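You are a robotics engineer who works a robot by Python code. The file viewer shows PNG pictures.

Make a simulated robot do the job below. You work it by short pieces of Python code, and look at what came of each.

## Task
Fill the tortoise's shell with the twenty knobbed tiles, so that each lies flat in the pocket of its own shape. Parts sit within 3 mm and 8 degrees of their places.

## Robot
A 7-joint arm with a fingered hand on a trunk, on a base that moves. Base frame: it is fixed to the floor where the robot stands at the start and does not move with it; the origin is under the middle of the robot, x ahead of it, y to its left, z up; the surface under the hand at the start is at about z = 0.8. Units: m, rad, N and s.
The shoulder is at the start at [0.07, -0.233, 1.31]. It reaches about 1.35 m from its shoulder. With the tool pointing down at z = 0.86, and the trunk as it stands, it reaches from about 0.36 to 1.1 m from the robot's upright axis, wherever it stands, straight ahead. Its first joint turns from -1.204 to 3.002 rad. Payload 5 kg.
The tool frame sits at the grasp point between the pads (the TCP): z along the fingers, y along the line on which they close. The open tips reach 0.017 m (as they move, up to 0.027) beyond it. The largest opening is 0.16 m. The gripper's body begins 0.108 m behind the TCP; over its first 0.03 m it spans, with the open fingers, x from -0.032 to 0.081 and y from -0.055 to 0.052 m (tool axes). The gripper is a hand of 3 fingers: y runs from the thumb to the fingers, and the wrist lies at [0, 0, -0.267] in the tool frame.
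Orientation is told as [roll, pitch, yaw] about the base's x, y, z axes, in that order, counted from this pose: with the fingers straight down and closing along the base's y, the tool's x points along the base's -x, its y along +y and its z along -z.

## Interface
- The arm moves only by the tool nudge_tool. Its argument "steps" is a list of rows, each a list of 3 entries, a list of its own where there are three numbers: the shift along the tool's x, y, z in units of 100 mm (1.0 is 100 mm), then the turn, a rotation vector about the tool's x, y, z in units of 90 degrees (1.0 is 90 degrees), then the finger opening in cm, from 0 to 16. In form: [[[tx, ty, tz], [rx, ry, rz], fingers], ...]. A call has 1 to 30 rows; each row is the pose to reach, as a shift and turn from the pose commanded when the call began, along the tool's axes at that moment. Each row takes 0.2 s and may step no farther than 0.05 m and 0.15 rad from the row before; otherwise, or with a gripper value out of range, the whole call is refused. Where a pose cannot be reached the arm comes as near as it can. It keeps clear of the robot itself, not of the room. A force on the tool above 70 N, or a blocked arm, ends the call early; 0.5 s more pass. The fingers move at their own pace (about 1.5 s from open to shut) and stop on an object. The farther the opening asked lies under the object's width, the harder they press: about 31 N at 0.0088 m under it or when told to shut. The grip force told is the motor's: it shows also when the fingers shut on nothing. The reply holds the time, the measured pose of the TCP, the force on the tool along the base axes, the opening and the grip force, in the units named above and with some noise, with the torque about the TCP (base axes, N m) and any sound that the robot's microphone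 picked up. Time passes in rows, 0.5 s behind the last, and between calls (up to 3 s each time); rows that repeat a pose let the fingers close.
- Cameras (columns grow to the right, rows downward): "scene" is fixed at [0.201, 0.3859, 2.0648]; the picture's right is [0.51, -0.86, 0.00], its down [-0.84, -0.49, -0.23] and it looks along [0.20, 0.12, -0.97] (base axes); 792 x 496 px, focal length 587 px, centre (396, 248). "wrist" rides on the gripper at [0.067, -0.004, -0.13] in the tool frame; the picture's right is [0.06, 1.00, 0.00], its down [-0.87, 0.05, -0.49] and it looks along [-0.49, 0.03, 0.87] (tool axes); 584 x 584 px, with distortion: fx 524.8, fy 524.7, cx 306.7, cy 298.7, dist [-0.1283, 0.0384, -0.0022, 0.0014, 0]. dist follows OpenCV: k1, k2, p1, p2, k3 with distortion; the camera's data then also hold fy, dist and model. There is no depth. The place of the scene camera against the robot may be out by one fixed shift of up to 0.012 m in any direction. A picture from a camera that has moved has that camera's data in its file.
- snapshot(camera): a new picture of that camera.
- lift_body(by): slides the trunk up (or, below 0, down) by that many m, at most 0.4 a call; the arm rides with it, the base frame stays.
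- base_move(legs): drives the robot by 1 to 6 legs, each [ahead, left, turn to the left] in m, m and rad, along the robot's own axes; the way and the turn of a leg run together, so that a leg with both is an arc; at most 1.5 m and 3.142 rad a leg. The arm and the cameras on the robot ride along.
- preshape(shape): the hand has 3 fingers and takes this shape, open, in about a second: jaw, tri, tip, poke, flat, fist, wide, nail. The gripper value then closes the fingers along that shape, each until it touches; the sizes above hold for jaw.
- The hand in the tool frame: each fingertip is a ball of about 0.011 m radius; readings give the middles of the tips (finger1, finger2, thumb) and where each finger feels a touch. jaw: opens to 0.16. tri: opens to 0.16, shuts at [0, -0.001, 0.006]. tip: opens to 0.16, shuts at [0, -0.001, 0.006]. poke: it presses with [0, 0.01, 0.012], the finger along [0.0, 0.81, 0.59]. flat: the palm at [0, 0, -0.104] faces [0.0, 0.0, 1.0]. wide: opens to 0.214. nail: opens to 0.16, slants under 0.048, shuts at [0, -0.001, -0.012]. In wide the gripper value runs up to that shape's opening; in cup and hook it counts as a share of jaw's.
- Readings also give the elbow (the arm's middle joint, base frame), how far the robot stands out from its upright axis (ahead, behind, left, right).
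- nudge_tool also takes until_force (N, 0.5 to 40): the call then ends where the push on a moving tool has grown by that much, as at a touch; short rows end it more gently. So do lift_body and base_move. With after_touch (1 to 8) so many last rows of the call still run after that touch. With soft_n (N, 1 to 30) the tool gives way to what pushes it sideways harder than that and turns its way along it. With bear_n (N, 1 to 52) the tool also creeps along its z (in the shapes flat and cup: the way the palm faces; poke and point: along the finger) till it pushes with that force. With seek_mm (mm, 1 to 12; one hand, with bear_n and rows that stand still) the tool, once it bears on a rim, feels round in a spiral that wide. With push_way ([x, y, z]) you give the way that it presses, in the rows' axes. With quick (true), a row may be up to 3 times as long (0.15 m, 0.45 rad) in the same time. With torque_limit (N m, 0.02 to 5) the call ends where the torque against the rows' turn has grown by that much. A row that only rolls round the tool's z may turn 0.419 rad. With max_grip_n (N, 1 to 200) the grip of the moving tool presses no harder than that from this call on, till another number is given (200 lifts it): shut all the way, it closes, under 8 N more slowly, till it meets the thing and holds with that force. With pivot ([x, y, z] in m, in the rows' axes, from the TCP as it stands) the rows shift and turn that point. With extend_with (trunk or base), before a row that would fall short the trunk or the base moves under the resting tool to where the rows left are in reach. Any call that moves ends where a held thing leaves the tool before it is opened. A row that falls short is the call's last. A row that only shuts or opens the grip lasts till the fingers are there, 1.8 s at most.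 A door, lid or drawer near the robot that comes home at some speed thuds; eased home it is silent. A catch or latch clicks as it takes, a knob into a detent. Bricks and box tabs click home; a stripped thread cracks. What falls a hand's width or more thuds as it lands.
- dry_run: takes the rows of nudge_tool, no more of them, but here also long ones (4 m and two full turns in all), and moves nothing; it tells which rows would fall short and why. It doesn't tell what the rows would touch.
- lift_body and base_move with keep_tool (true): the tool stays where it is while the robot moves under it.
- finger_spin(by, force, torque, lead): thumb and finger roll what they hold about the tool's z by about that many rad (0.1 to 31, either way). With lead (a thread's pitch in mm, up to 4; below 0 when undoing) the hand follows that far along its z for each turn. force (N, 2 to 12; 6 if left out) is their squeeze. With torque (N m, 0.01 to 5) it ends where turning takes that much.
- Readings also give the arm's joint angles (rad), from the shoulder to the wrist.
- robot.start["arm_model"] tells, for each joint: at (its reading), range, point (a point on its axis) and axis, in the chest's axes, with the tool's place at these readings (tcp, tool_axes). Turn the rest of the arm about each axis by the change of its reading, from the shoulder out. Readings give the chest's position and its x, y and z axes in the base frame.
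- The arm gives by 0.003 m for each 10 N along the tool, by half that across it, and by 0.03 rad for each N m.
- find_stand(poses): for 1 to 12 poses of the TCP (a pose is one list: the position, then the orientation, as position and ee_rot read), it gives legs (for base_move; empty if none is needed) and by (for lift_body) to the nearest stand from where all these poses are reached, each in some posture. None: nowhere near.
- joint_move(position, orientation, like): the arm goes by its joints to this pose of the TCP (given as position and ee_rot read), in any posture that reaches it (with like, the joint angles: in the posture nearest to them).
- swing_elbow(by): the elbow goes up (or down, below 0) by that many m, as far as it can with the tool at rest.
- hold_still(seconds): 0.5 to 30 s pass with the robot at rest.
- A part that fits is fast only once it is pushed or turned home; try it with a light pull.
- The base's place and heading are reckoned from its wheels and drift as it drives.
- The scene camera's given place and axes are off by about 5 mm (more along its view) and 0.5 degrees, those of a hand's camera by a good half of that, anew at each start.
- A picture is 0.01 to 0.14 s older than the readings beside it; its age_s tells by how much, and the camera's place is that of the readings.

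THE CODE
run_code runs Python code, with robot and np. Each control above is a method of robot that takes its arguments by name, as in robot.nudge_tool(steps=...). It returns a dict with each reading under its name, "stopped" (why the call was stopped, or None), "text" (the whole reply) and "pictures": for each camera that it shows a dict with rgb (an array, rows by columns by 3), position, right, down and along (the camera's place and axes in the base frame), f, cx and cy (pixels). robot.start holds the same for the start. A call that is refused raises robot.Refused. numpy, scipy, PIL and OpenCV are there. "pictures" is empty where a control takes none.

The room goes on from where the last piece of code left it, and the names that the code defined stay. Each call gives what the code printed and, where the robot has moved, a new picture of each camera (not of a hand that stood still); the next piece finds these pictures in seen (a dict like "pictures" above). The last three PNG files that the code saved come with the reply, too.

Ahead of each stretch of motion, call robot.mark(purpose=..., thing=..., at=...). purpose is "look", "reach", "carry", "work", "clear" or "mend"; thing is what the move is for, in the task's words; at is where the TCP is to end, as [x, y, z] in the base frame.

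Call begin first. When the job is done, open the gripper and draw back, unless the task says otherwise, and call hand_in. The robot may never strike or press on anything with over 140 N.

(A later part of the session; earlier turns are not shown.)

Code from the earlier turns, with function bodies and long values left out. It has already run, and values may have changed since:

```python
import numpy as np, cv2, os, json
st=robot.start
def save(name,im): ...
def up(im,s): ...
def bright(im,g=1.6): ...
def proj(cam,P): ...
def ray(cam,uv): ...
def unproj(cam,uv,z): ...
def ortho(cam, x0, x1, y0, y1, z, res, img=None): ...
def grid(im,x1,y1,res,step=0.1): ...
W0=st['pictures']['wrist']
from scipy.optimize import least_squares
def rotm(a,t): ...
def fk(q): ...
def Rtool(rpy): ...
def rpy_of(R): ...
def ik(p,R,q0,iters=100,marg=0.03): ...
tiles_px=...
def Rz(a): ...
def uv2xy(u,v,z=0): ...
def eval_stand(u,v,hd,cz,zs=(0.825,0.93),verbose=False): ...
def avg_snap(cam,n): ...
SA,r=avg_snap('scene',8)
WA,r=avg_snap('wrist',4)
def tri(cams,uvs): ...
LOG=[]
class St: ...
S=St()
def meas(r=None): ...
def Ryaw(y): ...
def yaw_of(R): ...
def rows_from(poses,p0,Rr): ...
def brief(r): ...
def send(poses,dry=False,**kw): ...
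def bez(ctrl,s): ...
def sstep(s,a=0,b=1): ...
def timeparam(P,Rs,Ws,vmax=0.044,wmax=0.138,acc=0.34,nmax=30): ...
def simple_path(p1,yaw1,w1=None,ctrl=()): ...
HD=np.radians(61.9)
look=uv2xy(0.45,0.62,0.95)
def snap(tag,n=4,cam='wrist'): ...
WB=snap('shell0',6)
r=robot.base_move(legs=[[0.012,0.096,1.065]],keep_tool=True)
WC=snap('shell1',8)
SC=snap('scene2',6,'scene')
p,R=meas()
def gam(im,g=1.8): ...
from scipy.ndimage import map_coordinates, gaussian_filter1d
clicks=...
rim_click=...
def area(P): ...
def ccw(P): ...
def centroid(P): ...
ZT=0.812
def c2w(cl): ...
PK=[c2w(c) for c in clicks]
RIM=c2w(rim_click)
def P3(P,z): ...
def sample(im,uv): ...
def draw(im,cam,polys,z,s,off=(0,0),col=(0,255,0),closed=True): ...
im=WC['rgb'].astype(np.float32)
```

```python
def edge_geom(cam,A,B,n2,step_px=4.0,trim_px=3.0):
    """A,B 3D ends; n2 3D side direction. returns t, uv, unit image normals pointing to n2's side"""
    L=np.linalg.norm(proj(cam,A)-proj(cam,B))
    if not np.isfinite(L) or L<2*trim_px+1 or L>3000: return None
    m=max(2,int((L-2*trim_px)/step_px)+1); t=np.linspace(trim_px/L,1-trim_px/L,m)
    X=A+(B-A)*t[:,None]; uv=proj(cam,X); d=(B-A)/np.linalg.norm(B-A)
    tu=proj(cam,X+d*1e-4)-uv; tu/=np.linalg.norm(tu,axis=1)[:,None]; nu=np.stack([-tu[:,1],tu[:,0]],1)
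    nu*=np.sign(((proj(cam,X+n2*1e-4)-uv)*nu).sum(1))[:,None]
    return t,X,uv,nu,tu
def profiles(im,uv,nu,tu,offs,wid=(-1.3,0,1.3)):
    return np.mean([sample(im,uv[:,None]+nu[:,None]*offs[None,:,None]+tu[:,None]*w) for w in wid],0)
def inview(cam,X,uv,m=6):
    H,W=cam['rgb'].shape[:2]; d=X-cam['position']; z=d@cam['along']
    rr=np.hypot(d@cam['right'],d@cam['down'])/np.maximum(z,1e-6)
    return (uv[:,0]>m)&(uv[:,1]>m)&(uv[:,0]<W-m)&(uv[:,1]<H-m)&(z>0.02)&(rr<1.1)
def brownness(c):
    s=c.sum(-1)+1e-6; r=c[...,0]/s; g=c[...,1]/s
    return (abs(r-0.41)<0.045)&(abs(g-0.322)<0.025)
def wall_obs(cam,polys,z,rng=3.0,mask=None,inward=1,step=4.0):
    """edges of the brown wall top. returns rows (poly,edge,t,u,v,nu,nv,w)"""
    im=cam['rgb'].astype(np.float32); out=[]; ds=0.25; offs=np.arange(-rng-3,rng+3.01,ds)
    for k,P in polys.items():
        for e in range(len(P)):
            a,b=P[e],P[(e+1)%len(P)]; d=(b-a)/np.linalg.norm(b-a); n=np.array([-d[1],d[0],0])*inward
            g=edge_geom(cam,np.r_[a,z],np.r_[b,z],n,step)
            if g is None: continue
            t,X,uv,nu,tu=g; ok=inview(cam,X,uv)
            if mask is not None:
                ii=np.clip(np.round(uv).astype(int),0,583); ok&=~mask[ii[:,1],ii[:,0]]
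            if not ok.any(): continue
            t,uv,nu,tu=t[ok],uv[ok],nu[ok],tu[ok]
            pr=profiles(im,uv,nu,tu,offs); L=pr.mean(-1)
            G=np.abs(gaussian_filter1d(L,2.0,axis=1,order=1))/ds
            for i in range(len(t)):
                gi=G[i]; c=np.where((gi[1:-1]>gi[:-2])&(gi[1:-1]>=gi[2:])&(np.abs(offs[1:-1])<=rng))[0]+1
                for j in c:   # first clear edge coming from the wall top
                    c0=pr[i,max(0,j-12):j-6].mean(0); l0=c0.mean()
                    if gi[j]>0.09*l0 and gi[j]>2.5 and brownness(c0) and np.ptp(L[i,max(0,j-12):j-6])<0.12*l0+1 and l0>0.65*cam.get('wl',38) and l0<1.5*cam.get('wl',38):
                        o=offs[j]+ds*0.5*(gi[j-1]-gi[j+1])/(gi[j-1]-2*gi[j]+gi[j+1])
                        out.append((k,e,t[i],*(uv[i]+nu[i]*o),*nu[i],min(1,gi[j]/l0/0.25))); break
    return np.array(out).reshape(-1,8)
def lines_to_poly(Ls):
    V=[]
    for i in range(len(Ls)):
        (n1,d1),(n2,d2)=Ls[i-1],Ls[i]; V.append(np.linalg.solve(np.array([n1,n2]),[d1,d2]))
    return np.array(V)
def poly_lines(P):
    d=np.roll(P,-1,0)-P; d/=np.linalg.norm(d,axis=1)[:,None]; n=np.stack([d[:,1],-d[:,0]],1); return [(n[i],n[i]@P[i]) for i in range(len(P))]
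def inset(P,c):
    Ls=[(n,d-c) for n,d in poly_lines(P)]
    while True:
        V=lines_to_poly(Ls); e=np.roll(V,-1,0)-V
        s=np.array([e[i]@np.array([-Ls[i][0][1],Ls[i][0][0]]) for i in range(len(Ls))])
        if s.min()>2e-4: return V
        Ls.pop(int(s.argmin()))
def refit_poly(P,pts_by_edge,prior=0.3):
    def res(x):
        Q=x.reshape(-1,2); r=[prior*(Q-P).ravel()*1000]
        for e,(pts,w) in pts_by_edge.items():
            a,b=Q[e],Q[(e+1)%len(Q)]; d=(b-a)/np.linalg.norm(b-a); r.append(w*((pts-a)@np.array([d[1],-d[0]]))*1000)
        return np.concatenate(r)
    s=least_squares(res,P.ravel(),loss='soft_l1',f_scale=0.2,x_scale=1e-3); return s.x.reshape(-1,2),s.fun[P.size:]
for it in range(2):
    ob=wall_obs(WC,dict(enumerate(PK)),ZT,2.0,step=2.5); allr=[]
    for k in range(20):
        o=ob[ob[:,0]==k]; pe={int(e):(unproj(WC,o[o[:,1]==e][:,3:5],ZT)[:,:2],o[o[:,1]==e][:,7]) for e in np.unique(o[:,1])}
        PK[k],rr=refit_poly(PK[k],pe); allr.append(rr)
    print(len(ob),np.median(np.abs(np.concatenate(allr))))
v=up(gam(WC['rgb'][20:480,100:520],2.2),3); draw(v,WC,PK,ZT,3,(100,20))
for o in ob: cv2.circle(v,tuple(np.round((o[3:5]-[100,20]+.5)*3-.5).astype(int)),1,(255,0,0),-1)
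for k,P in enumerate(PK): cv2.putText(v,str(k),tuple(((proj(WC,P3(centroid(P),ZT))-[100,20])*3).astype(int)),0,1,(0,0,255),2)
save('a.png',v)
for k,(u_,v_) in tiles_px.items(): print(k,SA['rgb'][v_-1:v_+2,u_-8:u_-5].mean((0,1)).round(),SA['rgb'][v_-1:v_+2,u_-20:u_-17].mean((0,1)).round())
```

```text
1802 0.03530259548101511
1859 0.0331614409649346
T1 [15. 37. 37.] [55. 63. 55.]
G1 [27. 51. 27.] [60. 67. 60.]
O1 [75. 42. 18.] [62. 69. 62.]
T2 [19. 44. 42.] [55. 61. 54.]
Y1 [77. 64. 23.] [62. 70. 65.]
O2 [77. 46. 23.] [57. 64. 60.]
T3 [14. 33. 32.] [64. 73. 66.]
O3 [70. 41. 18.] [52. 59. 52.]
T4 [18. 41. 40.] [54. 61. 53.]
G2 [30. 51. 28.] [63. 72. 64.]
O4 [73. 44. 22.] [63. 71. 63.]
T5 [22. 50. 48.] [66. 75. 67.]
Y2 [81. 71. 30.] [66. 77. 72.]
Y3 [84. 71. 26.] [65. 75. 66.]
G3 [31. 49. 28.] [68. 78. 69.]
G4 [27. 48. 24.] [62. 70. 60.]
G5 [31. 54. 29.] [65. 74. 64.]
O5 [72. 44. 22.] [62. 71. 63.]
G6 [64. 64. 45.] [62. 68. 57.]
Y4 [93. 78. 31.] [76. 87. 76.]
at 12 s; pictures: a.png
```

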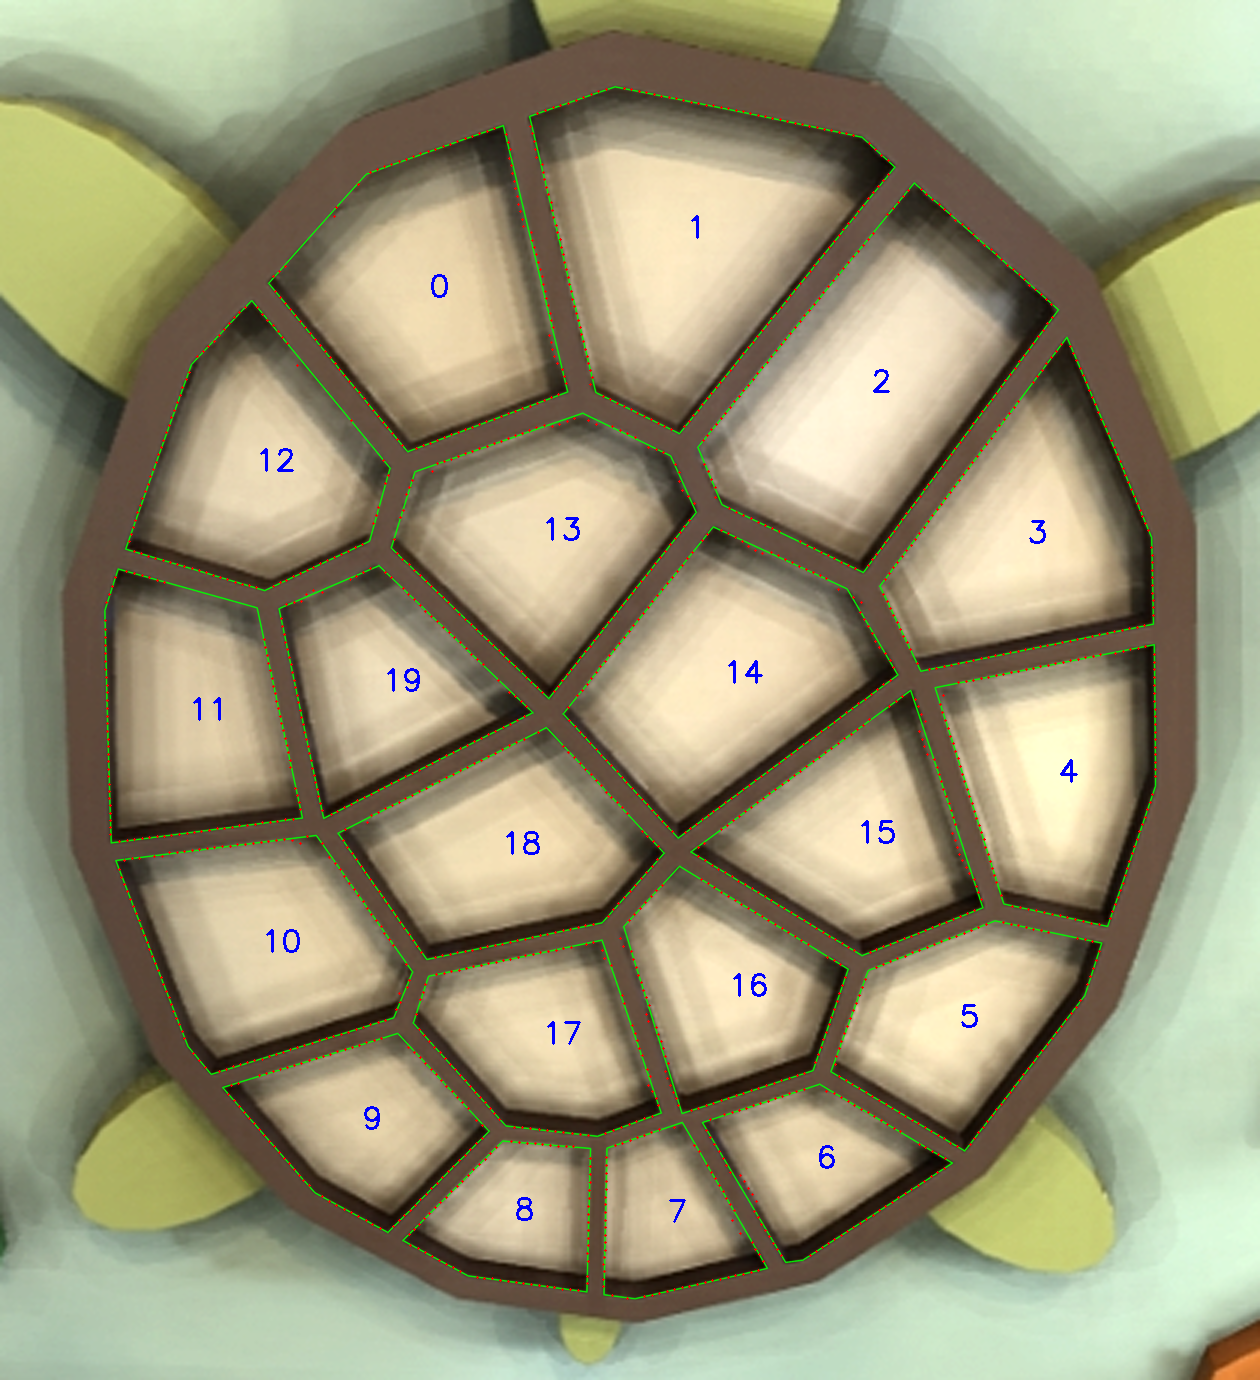

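```python
from scipy.optimize import linear_sum_assignment
from scipy.ndimage import binary_fill_holes, label
def R2(a): return np.array([[np.cos(a),-np.sin(a)],[np.sin(a),np.cos(a)]])
def tileness(im,col):
    im=im.astype(np.float32)+2; R,G,B=im[...,0],im[...,1],im[...,2]; s=R+G+B
    if col=='T': return ((G+B)/2-R)/s
    if col=='G': return (G-(R+B)/2)/s
    if col=='O': return (R-B)/s
    if col=='Y': return ((R+G)/2-B)/s
def scene_contour(name,cam=None):
    cam=cam or SA
    u,v=tiles_px[name]; h=20; s=6
    crop=cam['rgb'][v-h:v+h+1,u-h:u+h+1]; t=up(tileness(crop,name[0]).astype(np.float32),s)
    yy,xx=np.mgrid[:t.shape[0],:t.shape[1]]; rr=np.hypot(yy-h*s-2.5,xx-h*s-2.5)/s
    hi=np.percentile(t[(rr>4)&(rr<7)],60); lo=np.median(t[(rr>17)&(rr<20)])
    m=binary_fill_holes((t>(hi*0.45+lo*0.55))|(rr<5.5)); lb,_=label(m); m=lb==lb[h*s,h*s]
    c=max(cv2.findContours(m.astype(np.uint8),cv2.RETR_EXTERNAL,cv2.CHAIN_APPROX_NONE)[0],key=len)[:,0].astype(float)
    uv=(c+0.5)/s-0.5+[u-h,v-h]; return uv[::4]
def sdist(P,pts):
    Ls=poly_lines(P); N=np.array([l[0] for l in Ls]); D=np.array([l[1] for l in Ls]); d=pts@N.T-D; return d.max(1),d.argmax(1),N
ZTAB=0.80; TT=0.008
def fit_contour(pts,P,view,th):
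    # pts: xy at top height; view: xy shift of the bottom face when unprojected at top height
    c=centroid(pts) if area(pts)>0 else centroid(pts[::-1]); Ls=poly_lines(P); N0=np.array([l[0] for l in Ls]); D0=np.array([l[1] for l in Ls])
    def res(x):
        N=N0@R2(x[2]).T; d=(pts-c-x[:2]/1000)@N.T-D0-np.maximum(0,N@view)+x[3]/1000
        return np.r_[d.max(1)*1000,(x[3]-1.2)*3]
    best=None
    cand=sorted([(np.mean(res(np.array([*(-view*500),a,1.2]))**2),a) for a in np.radians(np.arange(0,360,6))])[:6]
    for _,a in cand:
        s=least_squares(res,[*(-view*500),a,1.2],max_nfev=15)
        e=np.sqrt(np.mean(s.fun**2))
        if best is None or e<best[0]: best=(e,c+s.x[:2]/1000,(s.x[2]+np.pi)%(2*np.pi)-np.pi,s.x[3])
    return best
PC=[centroid(P) for P in PK]; PL=[P-c for P,c in zip(PK,PC)]
names=list(tiles_px); FITS={}; C=np.zeros((20,20))
for i,nm in enumerate(names):
    cam=SC if nm=='Y1x' else SA
    uv=scene_contour(nm,cam); pts=unproj(cam,uv,ZTAB+TT)[:,:2]; c=pts.mean(0)
    view=unproj(cam,proj(cam,np.r_[c,ZTAB]),ZTAB+TT)[:2]-c
    for k in range(20): FITS[nm,k]=fit_contour(pts,PL[k],view,TT); C[i,k]=FITS[nm,k][0]
ri,ci=linear_sum_assignment(C)
for i,k in zip(ri,ci):
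    o=np.argsort(C[i])[:3]; f=FITS[names[i],k]
    print(names[i],'->',k,'rms %.2f'%C[i,k],'inset %.2f'%f[3],'rot %.0f'%np.degrees(f[2]),f[1].round(4),'| best',[(int(j),round(C[i,j],2)) for j in o])
MATCH={names[i]:int(k) for i,k in zip(ri,ci)}
tl=[]
for nm in names:
    u,v=tiles_px[nm]; f=FITS[nm,MATCH[nm]]; im_=up(gam(SA['rgb'][v-20:v+20,u-20:u+20],2),6)
    draw(im_,SA,[inset(PL[MATCH[nm]],0.0012)@R2(f[2]).T+f[1]],ZTAB+TT,6,(u-20,v-20),(255,255,255)); cv2.putText(im_,'%s>%d'%(nm,MATCH[nm]),(4,18),0,0.6,(255,255,0),1); tl.append(im_)
save('a.png',np.vstack([np.hstack(tl[i*5:i*5+5]) for i in range(4)]))
```

```text
T1 -> 11 rms 1.96 inset 2.03 rot -160 [1.0346 0.4325] | best [(11, np.float64(1.96)), (4, np.float64(2.2)), (2, np.float64(2.21))]
G1 -> 16 rms 0.57 inset 0.93 rot 68 [0.9379 0.4401] | best [(16, np.float64(0.57)), (8, np.float64(1.94)), (7, np.float64(2.02))]
O1 -> 15 rms 0.66 inset 0.94 rot 61 [0.9892 0.3571] | best [(15, np.float64(0.66)), (6, np.float64(0.94)), (19, np.float64(1.22))]
T2 -> 9 rms 0.52 inset 1.36 rot 131 [0.8821 0.3265] | best [(9, np.float64(0.52)), (0, np.float64(1.57)), (12, np.float64(1.69))]
Y1 -> 13 rms 2.43 inset 2.85 rot 151 [0.9436 0.2557] | best [(8, np.float64(2.24)), (7, np.float64(2.29)), (16, np.float64(2.31))]
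O2 -> 2 rms 0.57 inset 0.70 rot -121 [0.8442 0.2555] | best [(2, np.float64(0.57)), (4, np.float64(2.09)), (11, np.float64(2.14))]
T3 -> 19 rms 0.40 inset 1.29 rot -64 [0.9011 0.1601] | best [(19, np.float64(0.4)), (8, np.float64(1.04)), (15, np.float64(1.08))]
O3 -> 17 rms 0.60 inset 0.82 rot -87 [0.6409 0.6458] | best [(17, np.float64(0.6)), (6, np.float64(1.71)), (15, np.float64(1.85))]
T4 -> 5 rms 0.55 inset 0.84 rot -1 [0.5583 0.6447] | best [(5, np.float64(0.55)), (12, np.float64(2.02)), (13, np.float64(2.02))]
G2 -> 12 rms 0.56 inset 0.95 rot 23 [0.5944 0.5509] | best [(12, np.float64(0.56)), (13, np.float64(1.5)), (8, np.float64(1.54))]
O4 -> 6 rms 0.71 inset 0.56 rot -16 [0.5504 0.445 ] | best [(6, np.float64(0.71)), (15, np.float64(0.96)), (0, np.float64(1.13))]
T5 -> 3 rms 0.44 inset 1.34 rot 130 [0.4787 0.3693] | best [(3, np.float64(0.44)), (15, np.float64(1.54)), (1, np.float64(1.67))]
Y2 -> 1 rms 0.79 inset -0.13 rot 154 [0.4127 0.4537] | best [(1, np.float64(0.79)), (15, np.float64(1.69)), (3, np.float64(1.94))]
Y3 -> 4 rms 1.07 inset -0.13 rot -98 [0.3073 0.5144] | best [(4, np.float64(1.07)), (11, np.float64(1.91)), (7, np.float64(1.93))]
G3 -> 8 rms 0.54 inset 1.47 rot 175 [0.223  0.6782] | best [(8, np.float64(0.54)), (13, np.float64(1.14)), (3, np.float64(1.53))]
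G4 -> 10 rms 0.73 inset 0.97 rot 50 [0.2083 0.598 ] | best [(10, np.float64(0.73)), (9, np.float64(1.68)), (0, np.float64(1.93))]
G5 -> 18 rms 0.78 inset 1.40 rot -145 [0.1054 0.6208] | best [(18, np.float64(0.78)), (14, np.float64(1.34)), (5, np.float64(1.97))]
O5 -> 7 rms 0.64 inset 0.62 rot 57 [0.0699 0.7763] | best [(7, np.float64(0.64)), (4, np.float64(1.33)), (11, np.float64(1.52))]
G6 -> 0 rms 0.54 inset 1.26 rot 59 [-0.0135  0.906 ] | best [(0, np.float64(0.54)), (6, np.float64(1.29)), (15, np.float64(1.4))]
Y4 -> 14 rms 0.69 inset 0.24 rot -71 [-0.0776  0.7386] | best [(14, np.float64(0.69)), (18, np.float64(1.22)), (11, np.float64(1.73))]
at 12 s; pictures: a.png
```

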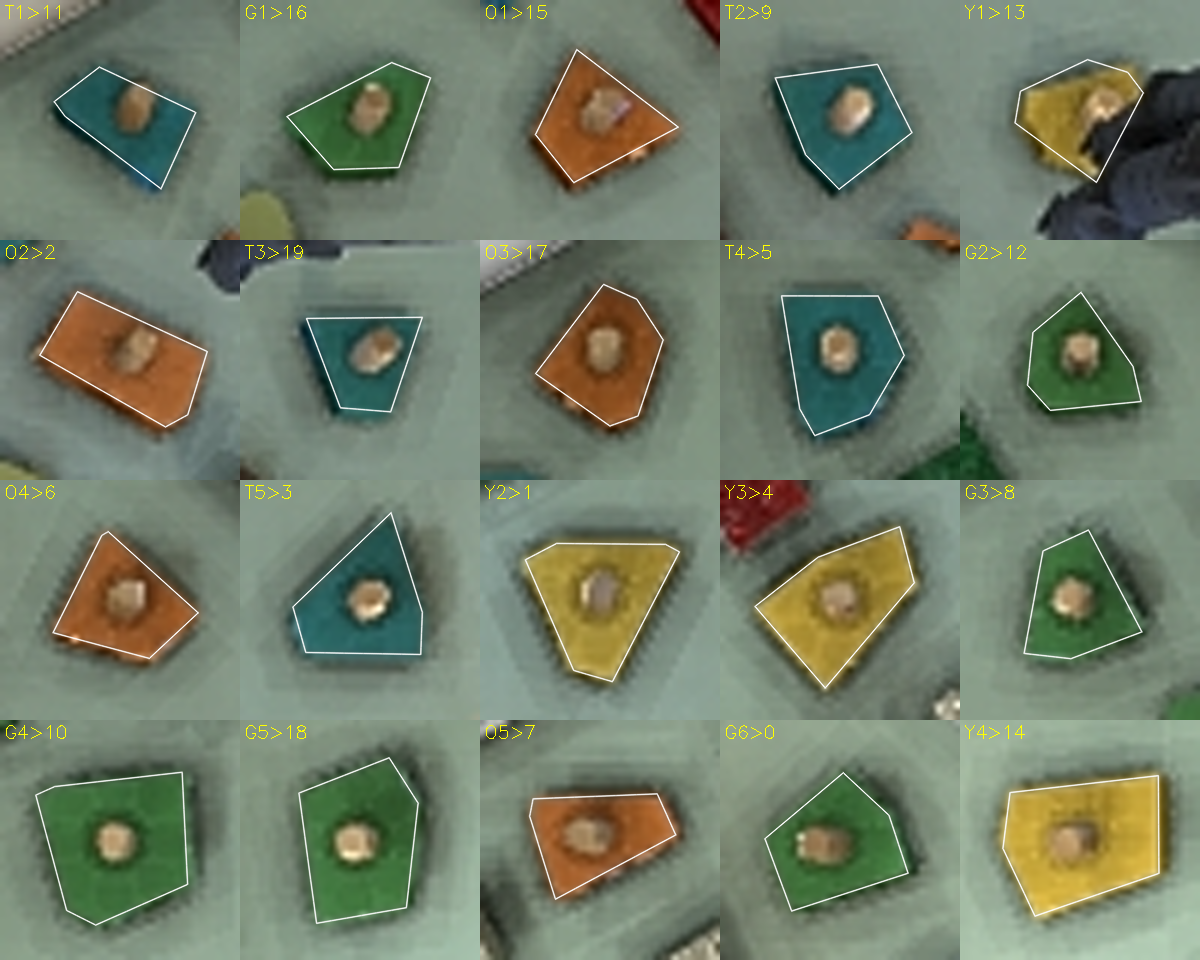

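```python
def tile_obs(cam,name,P,T,th=None,rng=3.0,mask=None,step=3.0,inner=False):
    """P local polygon (top face at local z=0), T=(R,t) tile->world. silhouette edges. rows (edge,zloc,t,u,v,nu,nv,w)"""
    th=TT if th is None else th
    R,t0=T; im=cam['rgb'].astype(np.float32); out=[]; ds=0.25; offs=np.arange(-rng-4,rng+4.01,ds); col=name[0]
    thr={'T':0.13,'G':0.13,'O':0.28,'Y':0.22}[col]
    for e in range(len(P)):
        a,b=P[e],P[(e+1)%len(P)]; d=(b-a)/np.linalg.norm(b-a); n=R@np.array([d[1],-d[0],0])
        mid=R@np.r_[(a+b)/2,0]+t0; facing=(cam['position']-mid)@n>0; zl=-th if facing else 0.
        g=edge_geom(cam,R@np.r_[a,zl]+t0,R@np.r_[b,zl]+t0,n,step,2.5)
        if g is None: continue
        t,X,uv,nu,tu=g; ok=inview(cam,X,uv)
        if mask is not None:
            ii=np.clip(np.round(uv).astype(int),0,583); ok&=~mask[ii[:,1],ii[:,0]]
        if not ok.any(): continue
        t,uv,nu,tu=t[ok],uv[ok],nu[ok],tu[ok]
        pr=profiles(im,uv,nu,tu,offs); tn=tileness(pr,col)
        Gt=-gaussian_filter1d(tn,3.0,axis=1,order=1)/ds
        Gc=np.linalg.norm(gaussian_filter1d(pr,2.0,axis=1,order=1),axis=-1)/ds
        for i in range(len(t)):
            w=np.where(np.abs(offs)<=rng)[0]; j=w[np.argmax(Gt[i,w])]
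            if j in (w[0],w[-1]): continue
            ti,to=tn[i,j-14:j-8].mean(),tn[i,j+8:j+14].mean()
            if ti<thr or ti-to<0.45*thr: continue
            gi=Gt[i]; o=offs[j]+ds*0.5*(gi[j-1]-gi[j+1])/(gi[j-1]-2*gi[j]+gi[j+1]-1e-9)
            gi=Gc[i]; j2=j-6+np.argmax(gi[j-6:j+7]); o2=o
            if j-6<j2<j+6: o2=offs[j2]+ds*0.5*(gi[j2-1]-gi[j2+1])/(gi[j2-1]-2*gi[j2]+gi[j2+1]-1e-9)
            out.append((e,zl,t[i],*(uv[i]+nu[i]*o2),*nu[i],1.0,o2-o))
    return np.array(out).reshape(-1,9)
def obs_model_pts(P,ob,th=None):
    e=ob[:,0].astype(int); a=P[e]; b=P[(e+1)%len(P)]; xy=a+(b-a)*ob[:,2:3]
    z=ob[:,1] if th is None else np.where(ob[:,1]<0,-th,0)
    return np.c_[xy,z]
def Tplanar(x,y,a,z): return (Rz(a),np.array([x,y,z]))
def draw_tile(v,cam,P,T,s,off,th=None,col=(255,255,255)):
    th=TT if th is None else th
    draw(v,cam,[P3(P,0)@T[0].T+T[1]],None,s,off,col); draw(v,cam,[P3(P,-th)@T[0].T+T[1]],None,s,off,(255,0,255))
def wrist_contour(cam,name,P0,h=45):
    u,v=np.round(proj(cam,P0)).astype(int); t=tileness(cv2.GaussianBlur(cam['rgb'],(0,0),0.8),name[0])
    thr={'T':0.13,'G':0.13,'O':0.25,'Y':0.22}[name[0]]
    m=binary_fill_holes(t>thr); lb,n=label(m)
    yy,xx=np.mgrid[:584,:584]; near=np.hypot(xx-u,yy-v)<h
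    ids,cn=np.unique(lb[near&m],return_counts=True); m=lb==ids[cn.argmax()]
    c=cv2.convexHull(np.argwhere(m)[:,::-1].astype(np.int32))[:,0].astype(float)
    Q=np.concatenate([np.linspace(c[i],c[(i+1)%len(c)],max(1,int(np.linalg.norm(c[i]-c[(i+1)%len(c)])/2)),endpoint=False) for i in range(len(c))])
    return Q
res={}
tl=[]
for nm in ['O2','T2','T3','Y1','O1']:
    k=MATCH[nm]; f=FITS[nm,k]
    uv=wrist_contour(WA,nm,np.r_[f[1]+[-0.002,-0.012],0.808],25); pts=unproj(WA,uv,0.808)[:,:2]; c=pts.mean(0)
    view=unproj(WA,proj(WA,np.r_[c,ZTAB]),0.808)[:2]-c
    ff=[fit_contour(pts,PL[j],view,TT) for j in range(20)]; o=np.argsort([x[0] for x in ff])[:3]
    print(nm,[(int(j),round(float(ff[j][0]),2)) for j in o],ff[k][1],np.degrees(ff[k][2]),ff[k][3],'scene',f[1],np.degrees(f[2]))
    x=np.array([*ff[k][1],ff[k][2],0.0012,0.008])
    for it in range(3):
        P=inset(PL[k],0.0012); ob=tile_obs(WA,nm,inset(PL[k],x[3]) if len(inset(PL[k],x[3]))==len(P) else P,Tplanar(*x[:3],0.808),0.008,step=2)
        def rs(x):
            Pi=lines_to_poly([(n,d-(x[3]-0.0012)) for n,d in poly_lines(P)]); T=Tplanar(*x[:3],0.808)
            return ((proj(WA,obs_model_pts(Pi,ob,0.008)@T[0].T+T[1])-ob[:,3:5])*ob[:,5:7]).sum(1)
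        s=least_squares(rs,x,loss='soft_l1',f_scale=0.4,x_scale=[1e-3,1e-3,.02,1e-3,1e-3]); x=s.x
    print('   ',x.round(4),np.median(abs(s.fun)),len(ob),'chroma-lum',ob[:,8].mean(),ob[:,8].std()); res[nm]=x
    u,v=np.round(proj(WA,np.r_[x[:2],0.808])).astype(int); im_=up(gam(WA['rgb'][v-48:v+48,u-48:u+48],1.4),5)
    draw_tile(im_,WA,inset(PL[k],x[3]),Tplanar(*x[:3],0.808),5,(u-48,v-48)); tl.append(im_)
tl.append(up(gam(WC['rgb'][430:526,480:576],2),5))
save('a.png',np.vstack([np.hstack(tl[:3]),np.hstack(tl[3:])]))
```

```text
O2 [(2, 0.44), (11, 1.65), (4, 1.86)] [0.84250176 0.24097081] -121.04245181775481 2.1423489718482918 scene [0.84423459 0.25553295] -120.90139953192117
    [ 8.4230e-01  2.4070e-01 -2.1296e+00  1.4000e-03  8.0000e-03] 0.16439333316884333 102 chroma-lum -0.5805162161259967 0.4980081890709558
T2 [(9, 0.37), (0, 1.13), (15, 1.54)] [0.87957067 0.31064043] 130.98492988219104 1.9086636990135564 scene [0.88213485 0.32654936] 130.90022402127508
    [8.792e-01 3.101e-01 2.280e+00 1.300e-03 8.000e-03] 0.10542003517715595 83 chroma-lum 0.12022617903498775 0.46704803268839346
T3 [(19, 0.31), (8, 1.11), (6, 1.13)] [0.89891942 0.1458078 ] -63.80049608277587 1.7128649420817956 scene [0.90110999 0.16013384] -64.33895193340254
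    [ 8.9840e-01  1.4590e-01 -1.1144e+00  1.1000e-03  8.0000e-03] 0.11701651177709593 77 chroma-lum 0.2043850364982961 0.3182700650197707
Y1 [(13, 0.57), (8, 0.9), (12, 1.23)] [0.94047103 0.23487525] -74.542603620326 2.486254701135824 scene [0.9436057  0.25567363] 150.58444125234493
    [ 0.9404  0.2349 -1.2915  0.0014  0.008 ] 0.07134988315598256 65 chroma-lum -0.5643701068412226 0.484265686145867
O1 [(15, 0.49), (6, 0.61), (19, 0.88)] [0.98483072 0.33988025] 61.29271071517813 2.132239462342529 scene [0.98917326 0.35714128] 61.10415321008818
    [0.9845 0.3399 1.0583 0.0011 0.008 ] 0.06729911057277235 72 chroma-lum 0.17648838515257617 0.36265926883488625
at 12 s; pictures: a.png
```

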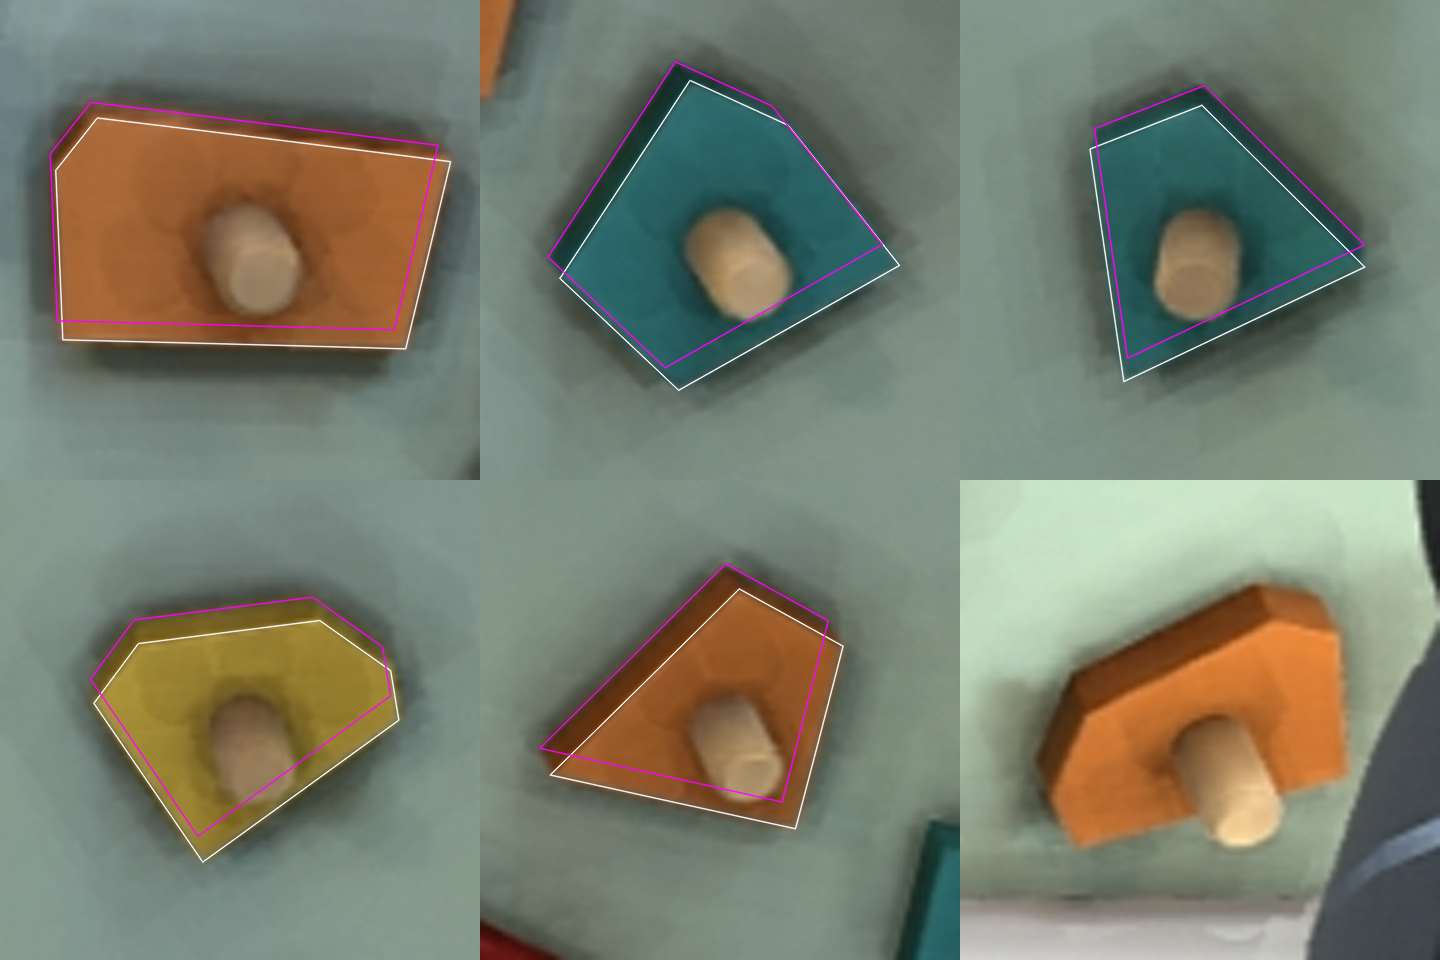

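```python
def circ(r,n=32): a=np.linspace(0,2*np.pi,n,endpoint=False); return r*np.c_[np.cos(a),np.sin(a)]
def draw_knob(v,cam,T,s,off,r,h,c=(0,0)):
    for z in (0,h):
        X=P3(circ(r)+c,z)@T[0].T+T[1]; uv=(proj(cam,X)-off+0.5)*s-0.5
        cv2.polylines(v,[np.round(uv*16).astype(np.int32)],True,(0,255,255),1,cv2.LINE_AA,4)
def fit_tile_planar(cam,nm,x0,z,rngs=(5,3,2),ins=0.0012,mask=None):
    P=inset(PL[MATCH[nm]],ins); x=np.array(x0,float)
    for rg in rngs:
        ob=tile_obs(cam,nm,P,Tplanar(*x,z),rng=rg,mask=mask,step=2.5); M=obs_model_pts(P,ob)
        def rs(x):
            T=Tplanar(*x,z); return ((proj(cam,M@T[0].T+T[1])-ob[:,3:5])*ob[:,5:7]).sum(1)
        s=least_squares(rs,x,loss='soft_l1',f_scale=0.4,x_scale=[1e-3,1e-3,.02]); x=s.x
    return x,np.median(abs(s.fun)),len(ob)
def coarse_tile(cam,nm,P0,z,h=40):
    uv=wrist_contour(cam,nm,np.r_[P0[:2],z],h); pts=unproj(cam,uv,z)[:,:2]; c=pts.mean(0)
    view=unproj(cam,proj(cam,np.r_[c,z-TT]),z)[:2]-c
    f=fit_contour(pts,PL[MATCH[nm]],view,TT); return np.r_[f[1],f[2]],f[0]
tl=[]
for nm in ['O2','T2','T3','Y1','O1']:
    x=res[nm]; u,v=np.round(proj(WA,np.r_[x[:2],0.808])).astype(int); im_=up(gam(WA['rgb'][v-20:v+28,u-22:u+26],1.4),10)
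    draw_knob(im_,WA,Tplanar(*x[:3],0.808),10,(u-22,v-20),0.0065,0.018); tl.append(im_)
P0=unproj(WC,np.array([528,478.]),0.808); x,e=coarse_tile(WC,'O3',P0,0.808,20); x,m,n=fit_tile_planar(WC,'O3',x,0.808); print(x,e,m,n); xO3=x
im_=up(gam(WC['rgb'][440:520,490:570],2),6); draw_knob(im_,WC,Tplanar(*x,0.808),6,(490,440),0.0065,0.018); draw_tile(im_,WC,inset(PL[17],0.0012),Tplanar(*x,0.808),6,(490,440)); tl.append(im_)
save('a.png',np.vstack([np.hstack(tl[:3]),np.hstack(tl[3:])]))
# shell in the scene picture: similarity fit on wall centre darkness
g=SA['rgb'].astype(np.float32).mean(-1)
def wallmask_pts():
    res_=0.001; xs,ys=np.meshgrid(np.arange(0.59,0.84,res_),np.arange(0.28,0.56,res_),indexing='ij'); pts=np.c_[xs.ravel(),ys.ravel()]
    d=np.min([sdist(P,pts)[0] for P in PK],0); inr=sdist(RIM,pts)[0]<-0.003
    return pts[inr],1/(1+np.exp(-d[inr]/0.0012))
wp,wv=wallmask_pts(); SHC=np.mean(PC,0)
def simf(x,p): return (p-SHC)@R2(x[2]).T*x[3]+SHC+x[:2]
def rs(x):
    uv=proj(SA,P3(simf(x,wp),ZT-0.001)); val=map_coordinates(g,[uv[:,1],uv[:,0]],order=3,prefilter=False)
    A=np.c_[wv,np.ones_like(wv)]; co=np.linalg.lstsq(A,val,rcond=None)[0]; return val-A@co
best=min([(np.mean(rs([a,b,-0.01,1])**2),a,b) for a in np.arange(0.004,0.02,0.002) for b in np.arange(-0.02,0.0,0.002)])
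s=least_squares(rs,[best[1],best[2],-0.01,1],x_scale=[1e-3,1e-3,.01,.01],diff_step=None); XS=s.x; print(XS,np.sqrt(np.mean(s.fun**2)),SHC)
def scene2cur(p): return (np.asarray(p)[...,:2]-SHC-XS[:2])@R2(XS[2])+SHC
print('O3 from scene',scene2cur(FITS['O3',17][1]),FITS['O3',17][2]-XS[2],'wrist',xO3)
```

```text
[ 0.62328113  0.6440681  -1.49822303] 0.5549664218821817 0.18081399895228537 52
[ 0.01303317 -0.00979311 -0.02629168  0.98462517] 9.080949666731598 [0.71562835 0.42100546]
O3 from scene [0.62168398 0.65320573] -1.4972563482477113 wrist [ 0.62328113  0.6440681  -1.49822303]
at 12 s; pictures: a.png
```

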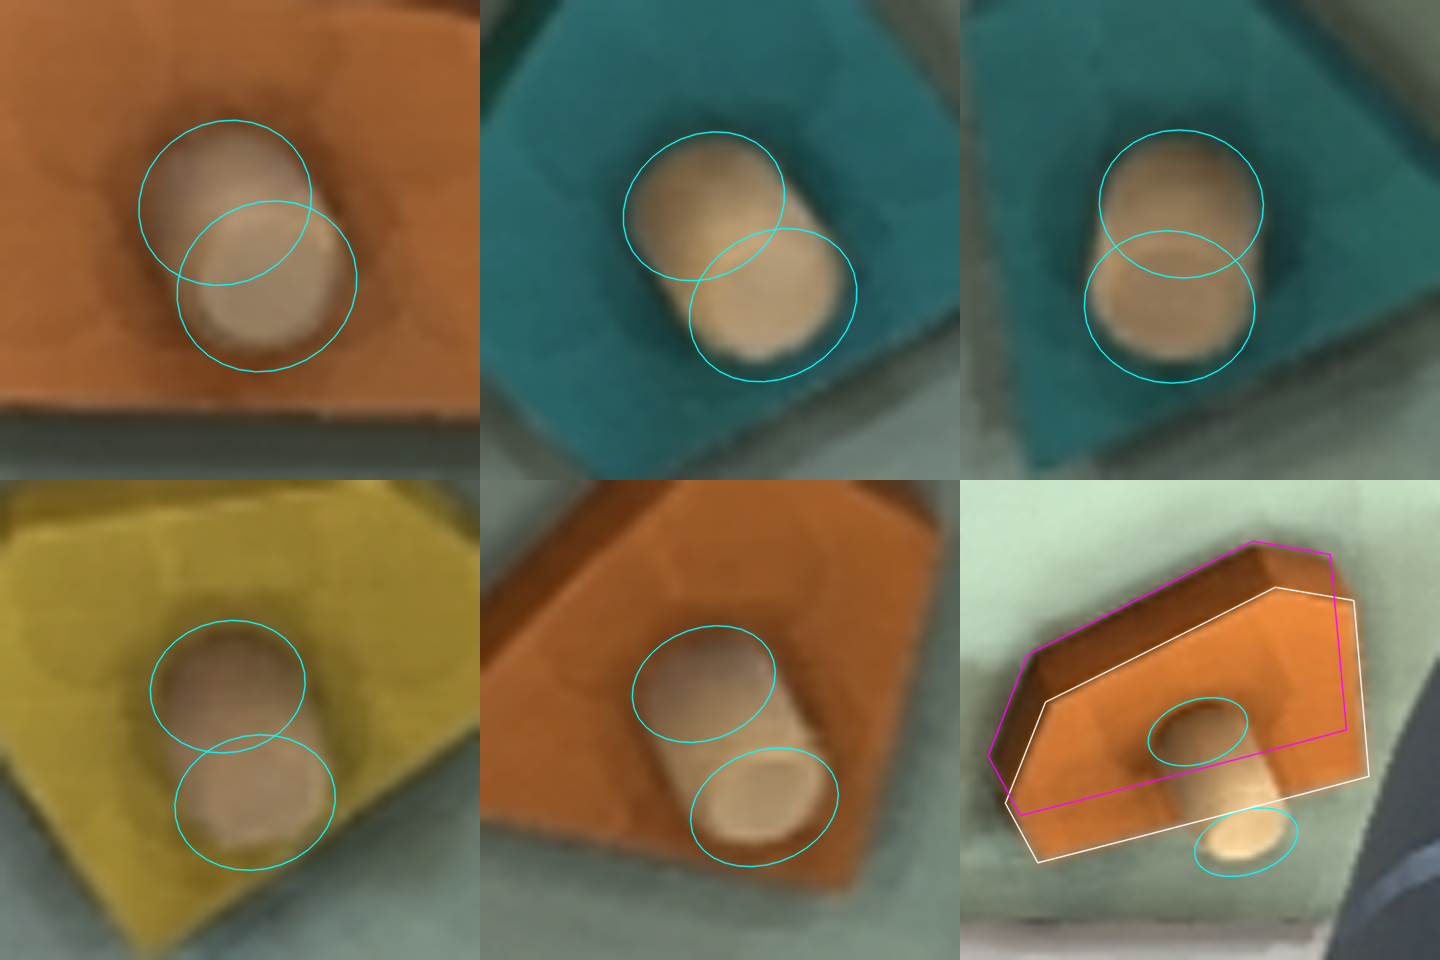

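```python
S.pc,S.Rc=meas()
first=scene2cur(FITS['O4',6][1]); print(first)
robot.mark(purpose='reach',thing='orange knobbed tile left of the tortoise',at=[float(first[0]),float(first[1]),0.83])
r=robot.preshape(shape='tri'); S.r=r; print(r['text'])
WD=snap('tri_open',4); print(WD['position'])
```

```text
[0.53658253 0.45013992]
clock: 13.1
position: [0.6838, 0.3478, 0.9512]
ee_rot: [-0.003, 0.003, 1.103]
wrist_force: [-0.4, -0.2, -0.1]
moment: [0.0, 0.0, 0.04]
width: 0.1601
grasp_force: 0.0
shape: tri
fingertips: [[0.0153, 0.0898, 0.0064], [-0.0146, 0.0896, 0.0064], [0.0, -0.0918, 0.0053]]
joint angles: [2.206, 1.269, -2.332, 2.122, -1.36, 0.068, 0.771]
elbow: [0.7501, -0.0598, 1.405]
trunk travel left (down, up): [-0.701, 0.239]
robot x, y, heading: [-0.035, 0.082, 1.082]
stands out: [0.636, 0.28, 0.28, 0.864]
chest position: [-0.0279, 0.0832, 1.3102]
chest axes: [[0.4696, 0.8829, -0.003], [-0.8829, 0.4696, 0.0057], [0.0064, -0.0001, 1.0]]
[0.6561 0.286  1.0806]
at 13 s; pictures: scene, wrist
```

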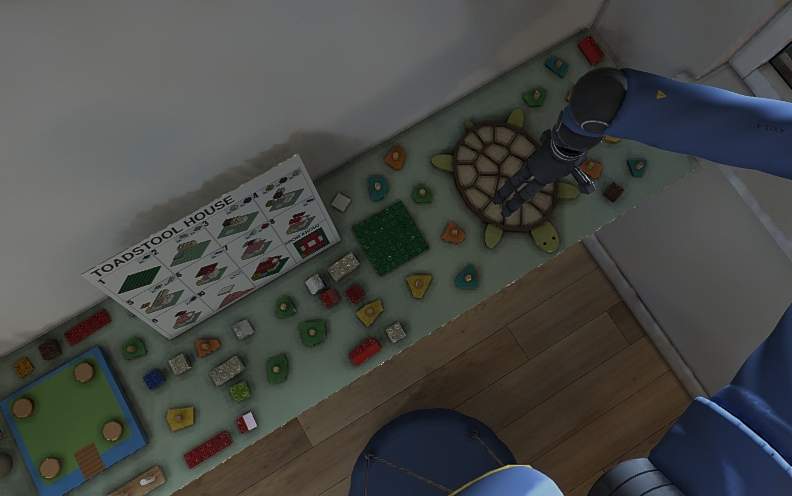

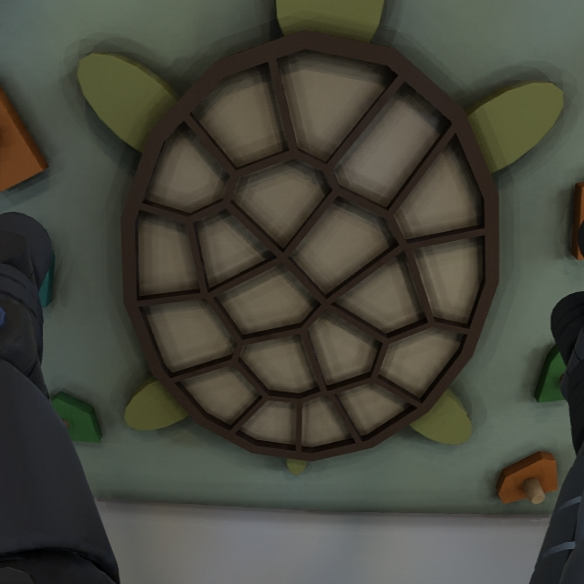

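```python
tgt=np.array([first[0],first[1],0.868])
ps=simple_path(tgt,HD-np.radians(7),3.0,ctrl=[np.r_[first*0.7+S.pc[:2]*0.3,0.93]])
# fingers narrow during the first part of the way
ps=[(p,R,3.0) for p,R,w in ps]
print(len(ps),send(ps,dry=True)['text'])
r=send(ps); brief(r); print(r['fingertips'],[l for l in r['text'].split('\n') if 'allow' in l])
WE=snap('hover_O4',4)
p,R=meas(); print('cam in tool',R.T@(WE['position']-p),R.T@WE['right'],R.T@WE['down'],R.T@WE['along'])
```

```text
7 every row is in reach
fingertips at the last pose, as now bent (base frame): [[0.453, 0.49, 0.862], [0.471, 0.515, 0.862], [0.611, 0.398, 0.863]]
t 15.6 pos [0.535  0.4512 0.866 ] (u 0.2594 v 0.6500) rot [-0.002, 0.005, 0.962] F [-0.6, -0.1, 0.3] w 0.0309 gf 0.1 stop None
   q [1.895, 0.948, -2.211, 2.175, -1.162, -0.052, 1.276] elbow u,v,z [0.6  0.47 1.41] chest z 1.3132 cmd-meas mm [ 1.6 -1.1  2. ]
[[0.0143, 0.0232, 0.0052], [-0.0143, 0.023, 0.0063], [0.0005, -0.0282, 0.0044]] ["joints allow a turn about the tool's z of: [1.745, -4.189]"]
cam in tool [ 0.06675343 -0.00477185 -0.13125859] [6.28579864e-02 9.98064373e-01 1.81864220e-05] [-0.86988153  0.05480574 -0.49016611] [-0.48922657  0.03085714  0.8716048 ]
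at 16 s; pictures: scene, wrist
```

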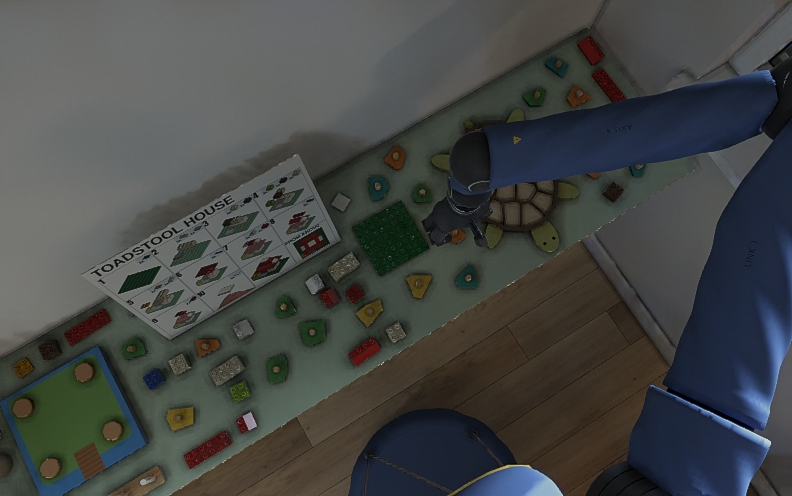

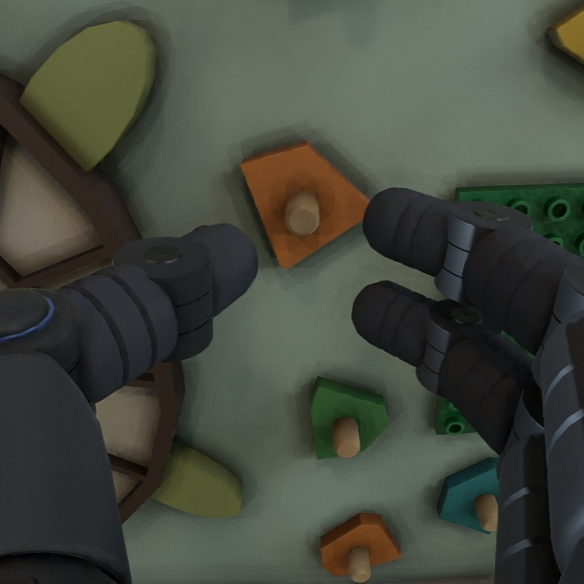

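```python
def camR(c):
    M=np.c_[c['right'],c['down'],c['along']]; U,_,Vt=np.linalg.svd(M); return U@Vt
MT=np.array([0.067,-0.004,-0.130]); 
MR=np.mean([meas(c['r'])[1].T@camR(c) for c in LOG if c['cam']=='wrist']+[meas(st)[1].T@camR(W0)],0); U,_,Vt=np.linalg.svd(MR); MR=U@Vt; print(MR.T.round(4))
def toolcam(c):
    d=dict(c); d['position']=MT.copy(); d['right'],d['down'],d['along']=MR.T; return d
tc=toolcam(WE)
def hitx(uv,x):
    r=ray(tc,np.array(uv,float)); return tc['position']+r*(x-tc['position'][0])/r[0]
print('f1 cap',hitx((484,212),0.0143+0.0115),'f2 cap',hitx((460,315),-0.0143+0.0115),'thumb cap',hitx((163,254),0.012),'thumb 2nd',hitx((8,315),0.014))
v=up(gam(WE['rgb'],2),2)
for t in WE['r']['fingertips']:
    t=np.array(t); d=t-tc['position']; d/=np.linalg.norm(d); a=np.cross(d,[1,0,0]); a/=np.linalg.norm(a); b=np.cross(d,a)
    X=t+circ(0.011)@np.array([a,b]); cv2.polylines(v,[np.round(((proj(tc,X)+.5)*2-.5)*16).astype(np.int32)],True,(0,255,0),1,cv2.LINE_AA,4)
save('a.png',v)
for nm,uv in [('O4',(300,205)),('G2',(347,420)),('O3',(360,548))]:
    for z in (0.808,0.802):
        P0=unproj(WE,np.array(uv,float),z); x,e=coarse_tile(WE,nm,P0,z,30); x,m,n=fit_tile_planar(WE,nm,x,z); print(nm,z,x.round(4),round(e,2),round(m,2),n,'scene',scene2cur(FITS[nm,MATCH[nm]][1]).round(4),round(FITS[nm,MATCH[nm]][2]-XS[2],3))
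```

```text
[[ 6.270e-02  9.980e-01  5.000e-04]
 [-8.692e-01  5.480e-02 -4.914e-01]
 [-4.904e-01  3.040e-02  8.709e-01]]
f1 cap [ 0.0258      0.04236047 -0.00845979] f2 cap [-0.0028      0.0416415  -0.01041807] thumb cap [ 0.012      -0.03584442 -0.01405104] thumb 2nd [ 0.014      -0.05747202 -0.04865931]
O4 0.808 [ 0.5366  0.4487 -0.2641] 0.38 0.26 129 scene [0.5366 0.4501] -0.253
O4 0.802 [ 0.5382  0.4508 -0.2691] 0.36 0.48 109 scene [0.5366 0.4501] -0.253
G2 0.808 [0.5766 0.5531 0.4309] 0.4 0.37 76 scene [0.5777 0.5571] 0.428
G2 0.802 [0.5787 0.5579 0.4192] 0.33 0.57 78 scene [0.5777 0.5571] 0.428
O3 0.808 [ 0.6191  0.6461 -1.4949] 0.55 0.4 63 scene [0.6217 0.6532] -1.497
O3 0.802 [ 0.6226  0.6535 -1.5144] 0.45 0.35 63 scene [0.6217 0.6532] -1.497
at 16 s; pictures: a.png
```

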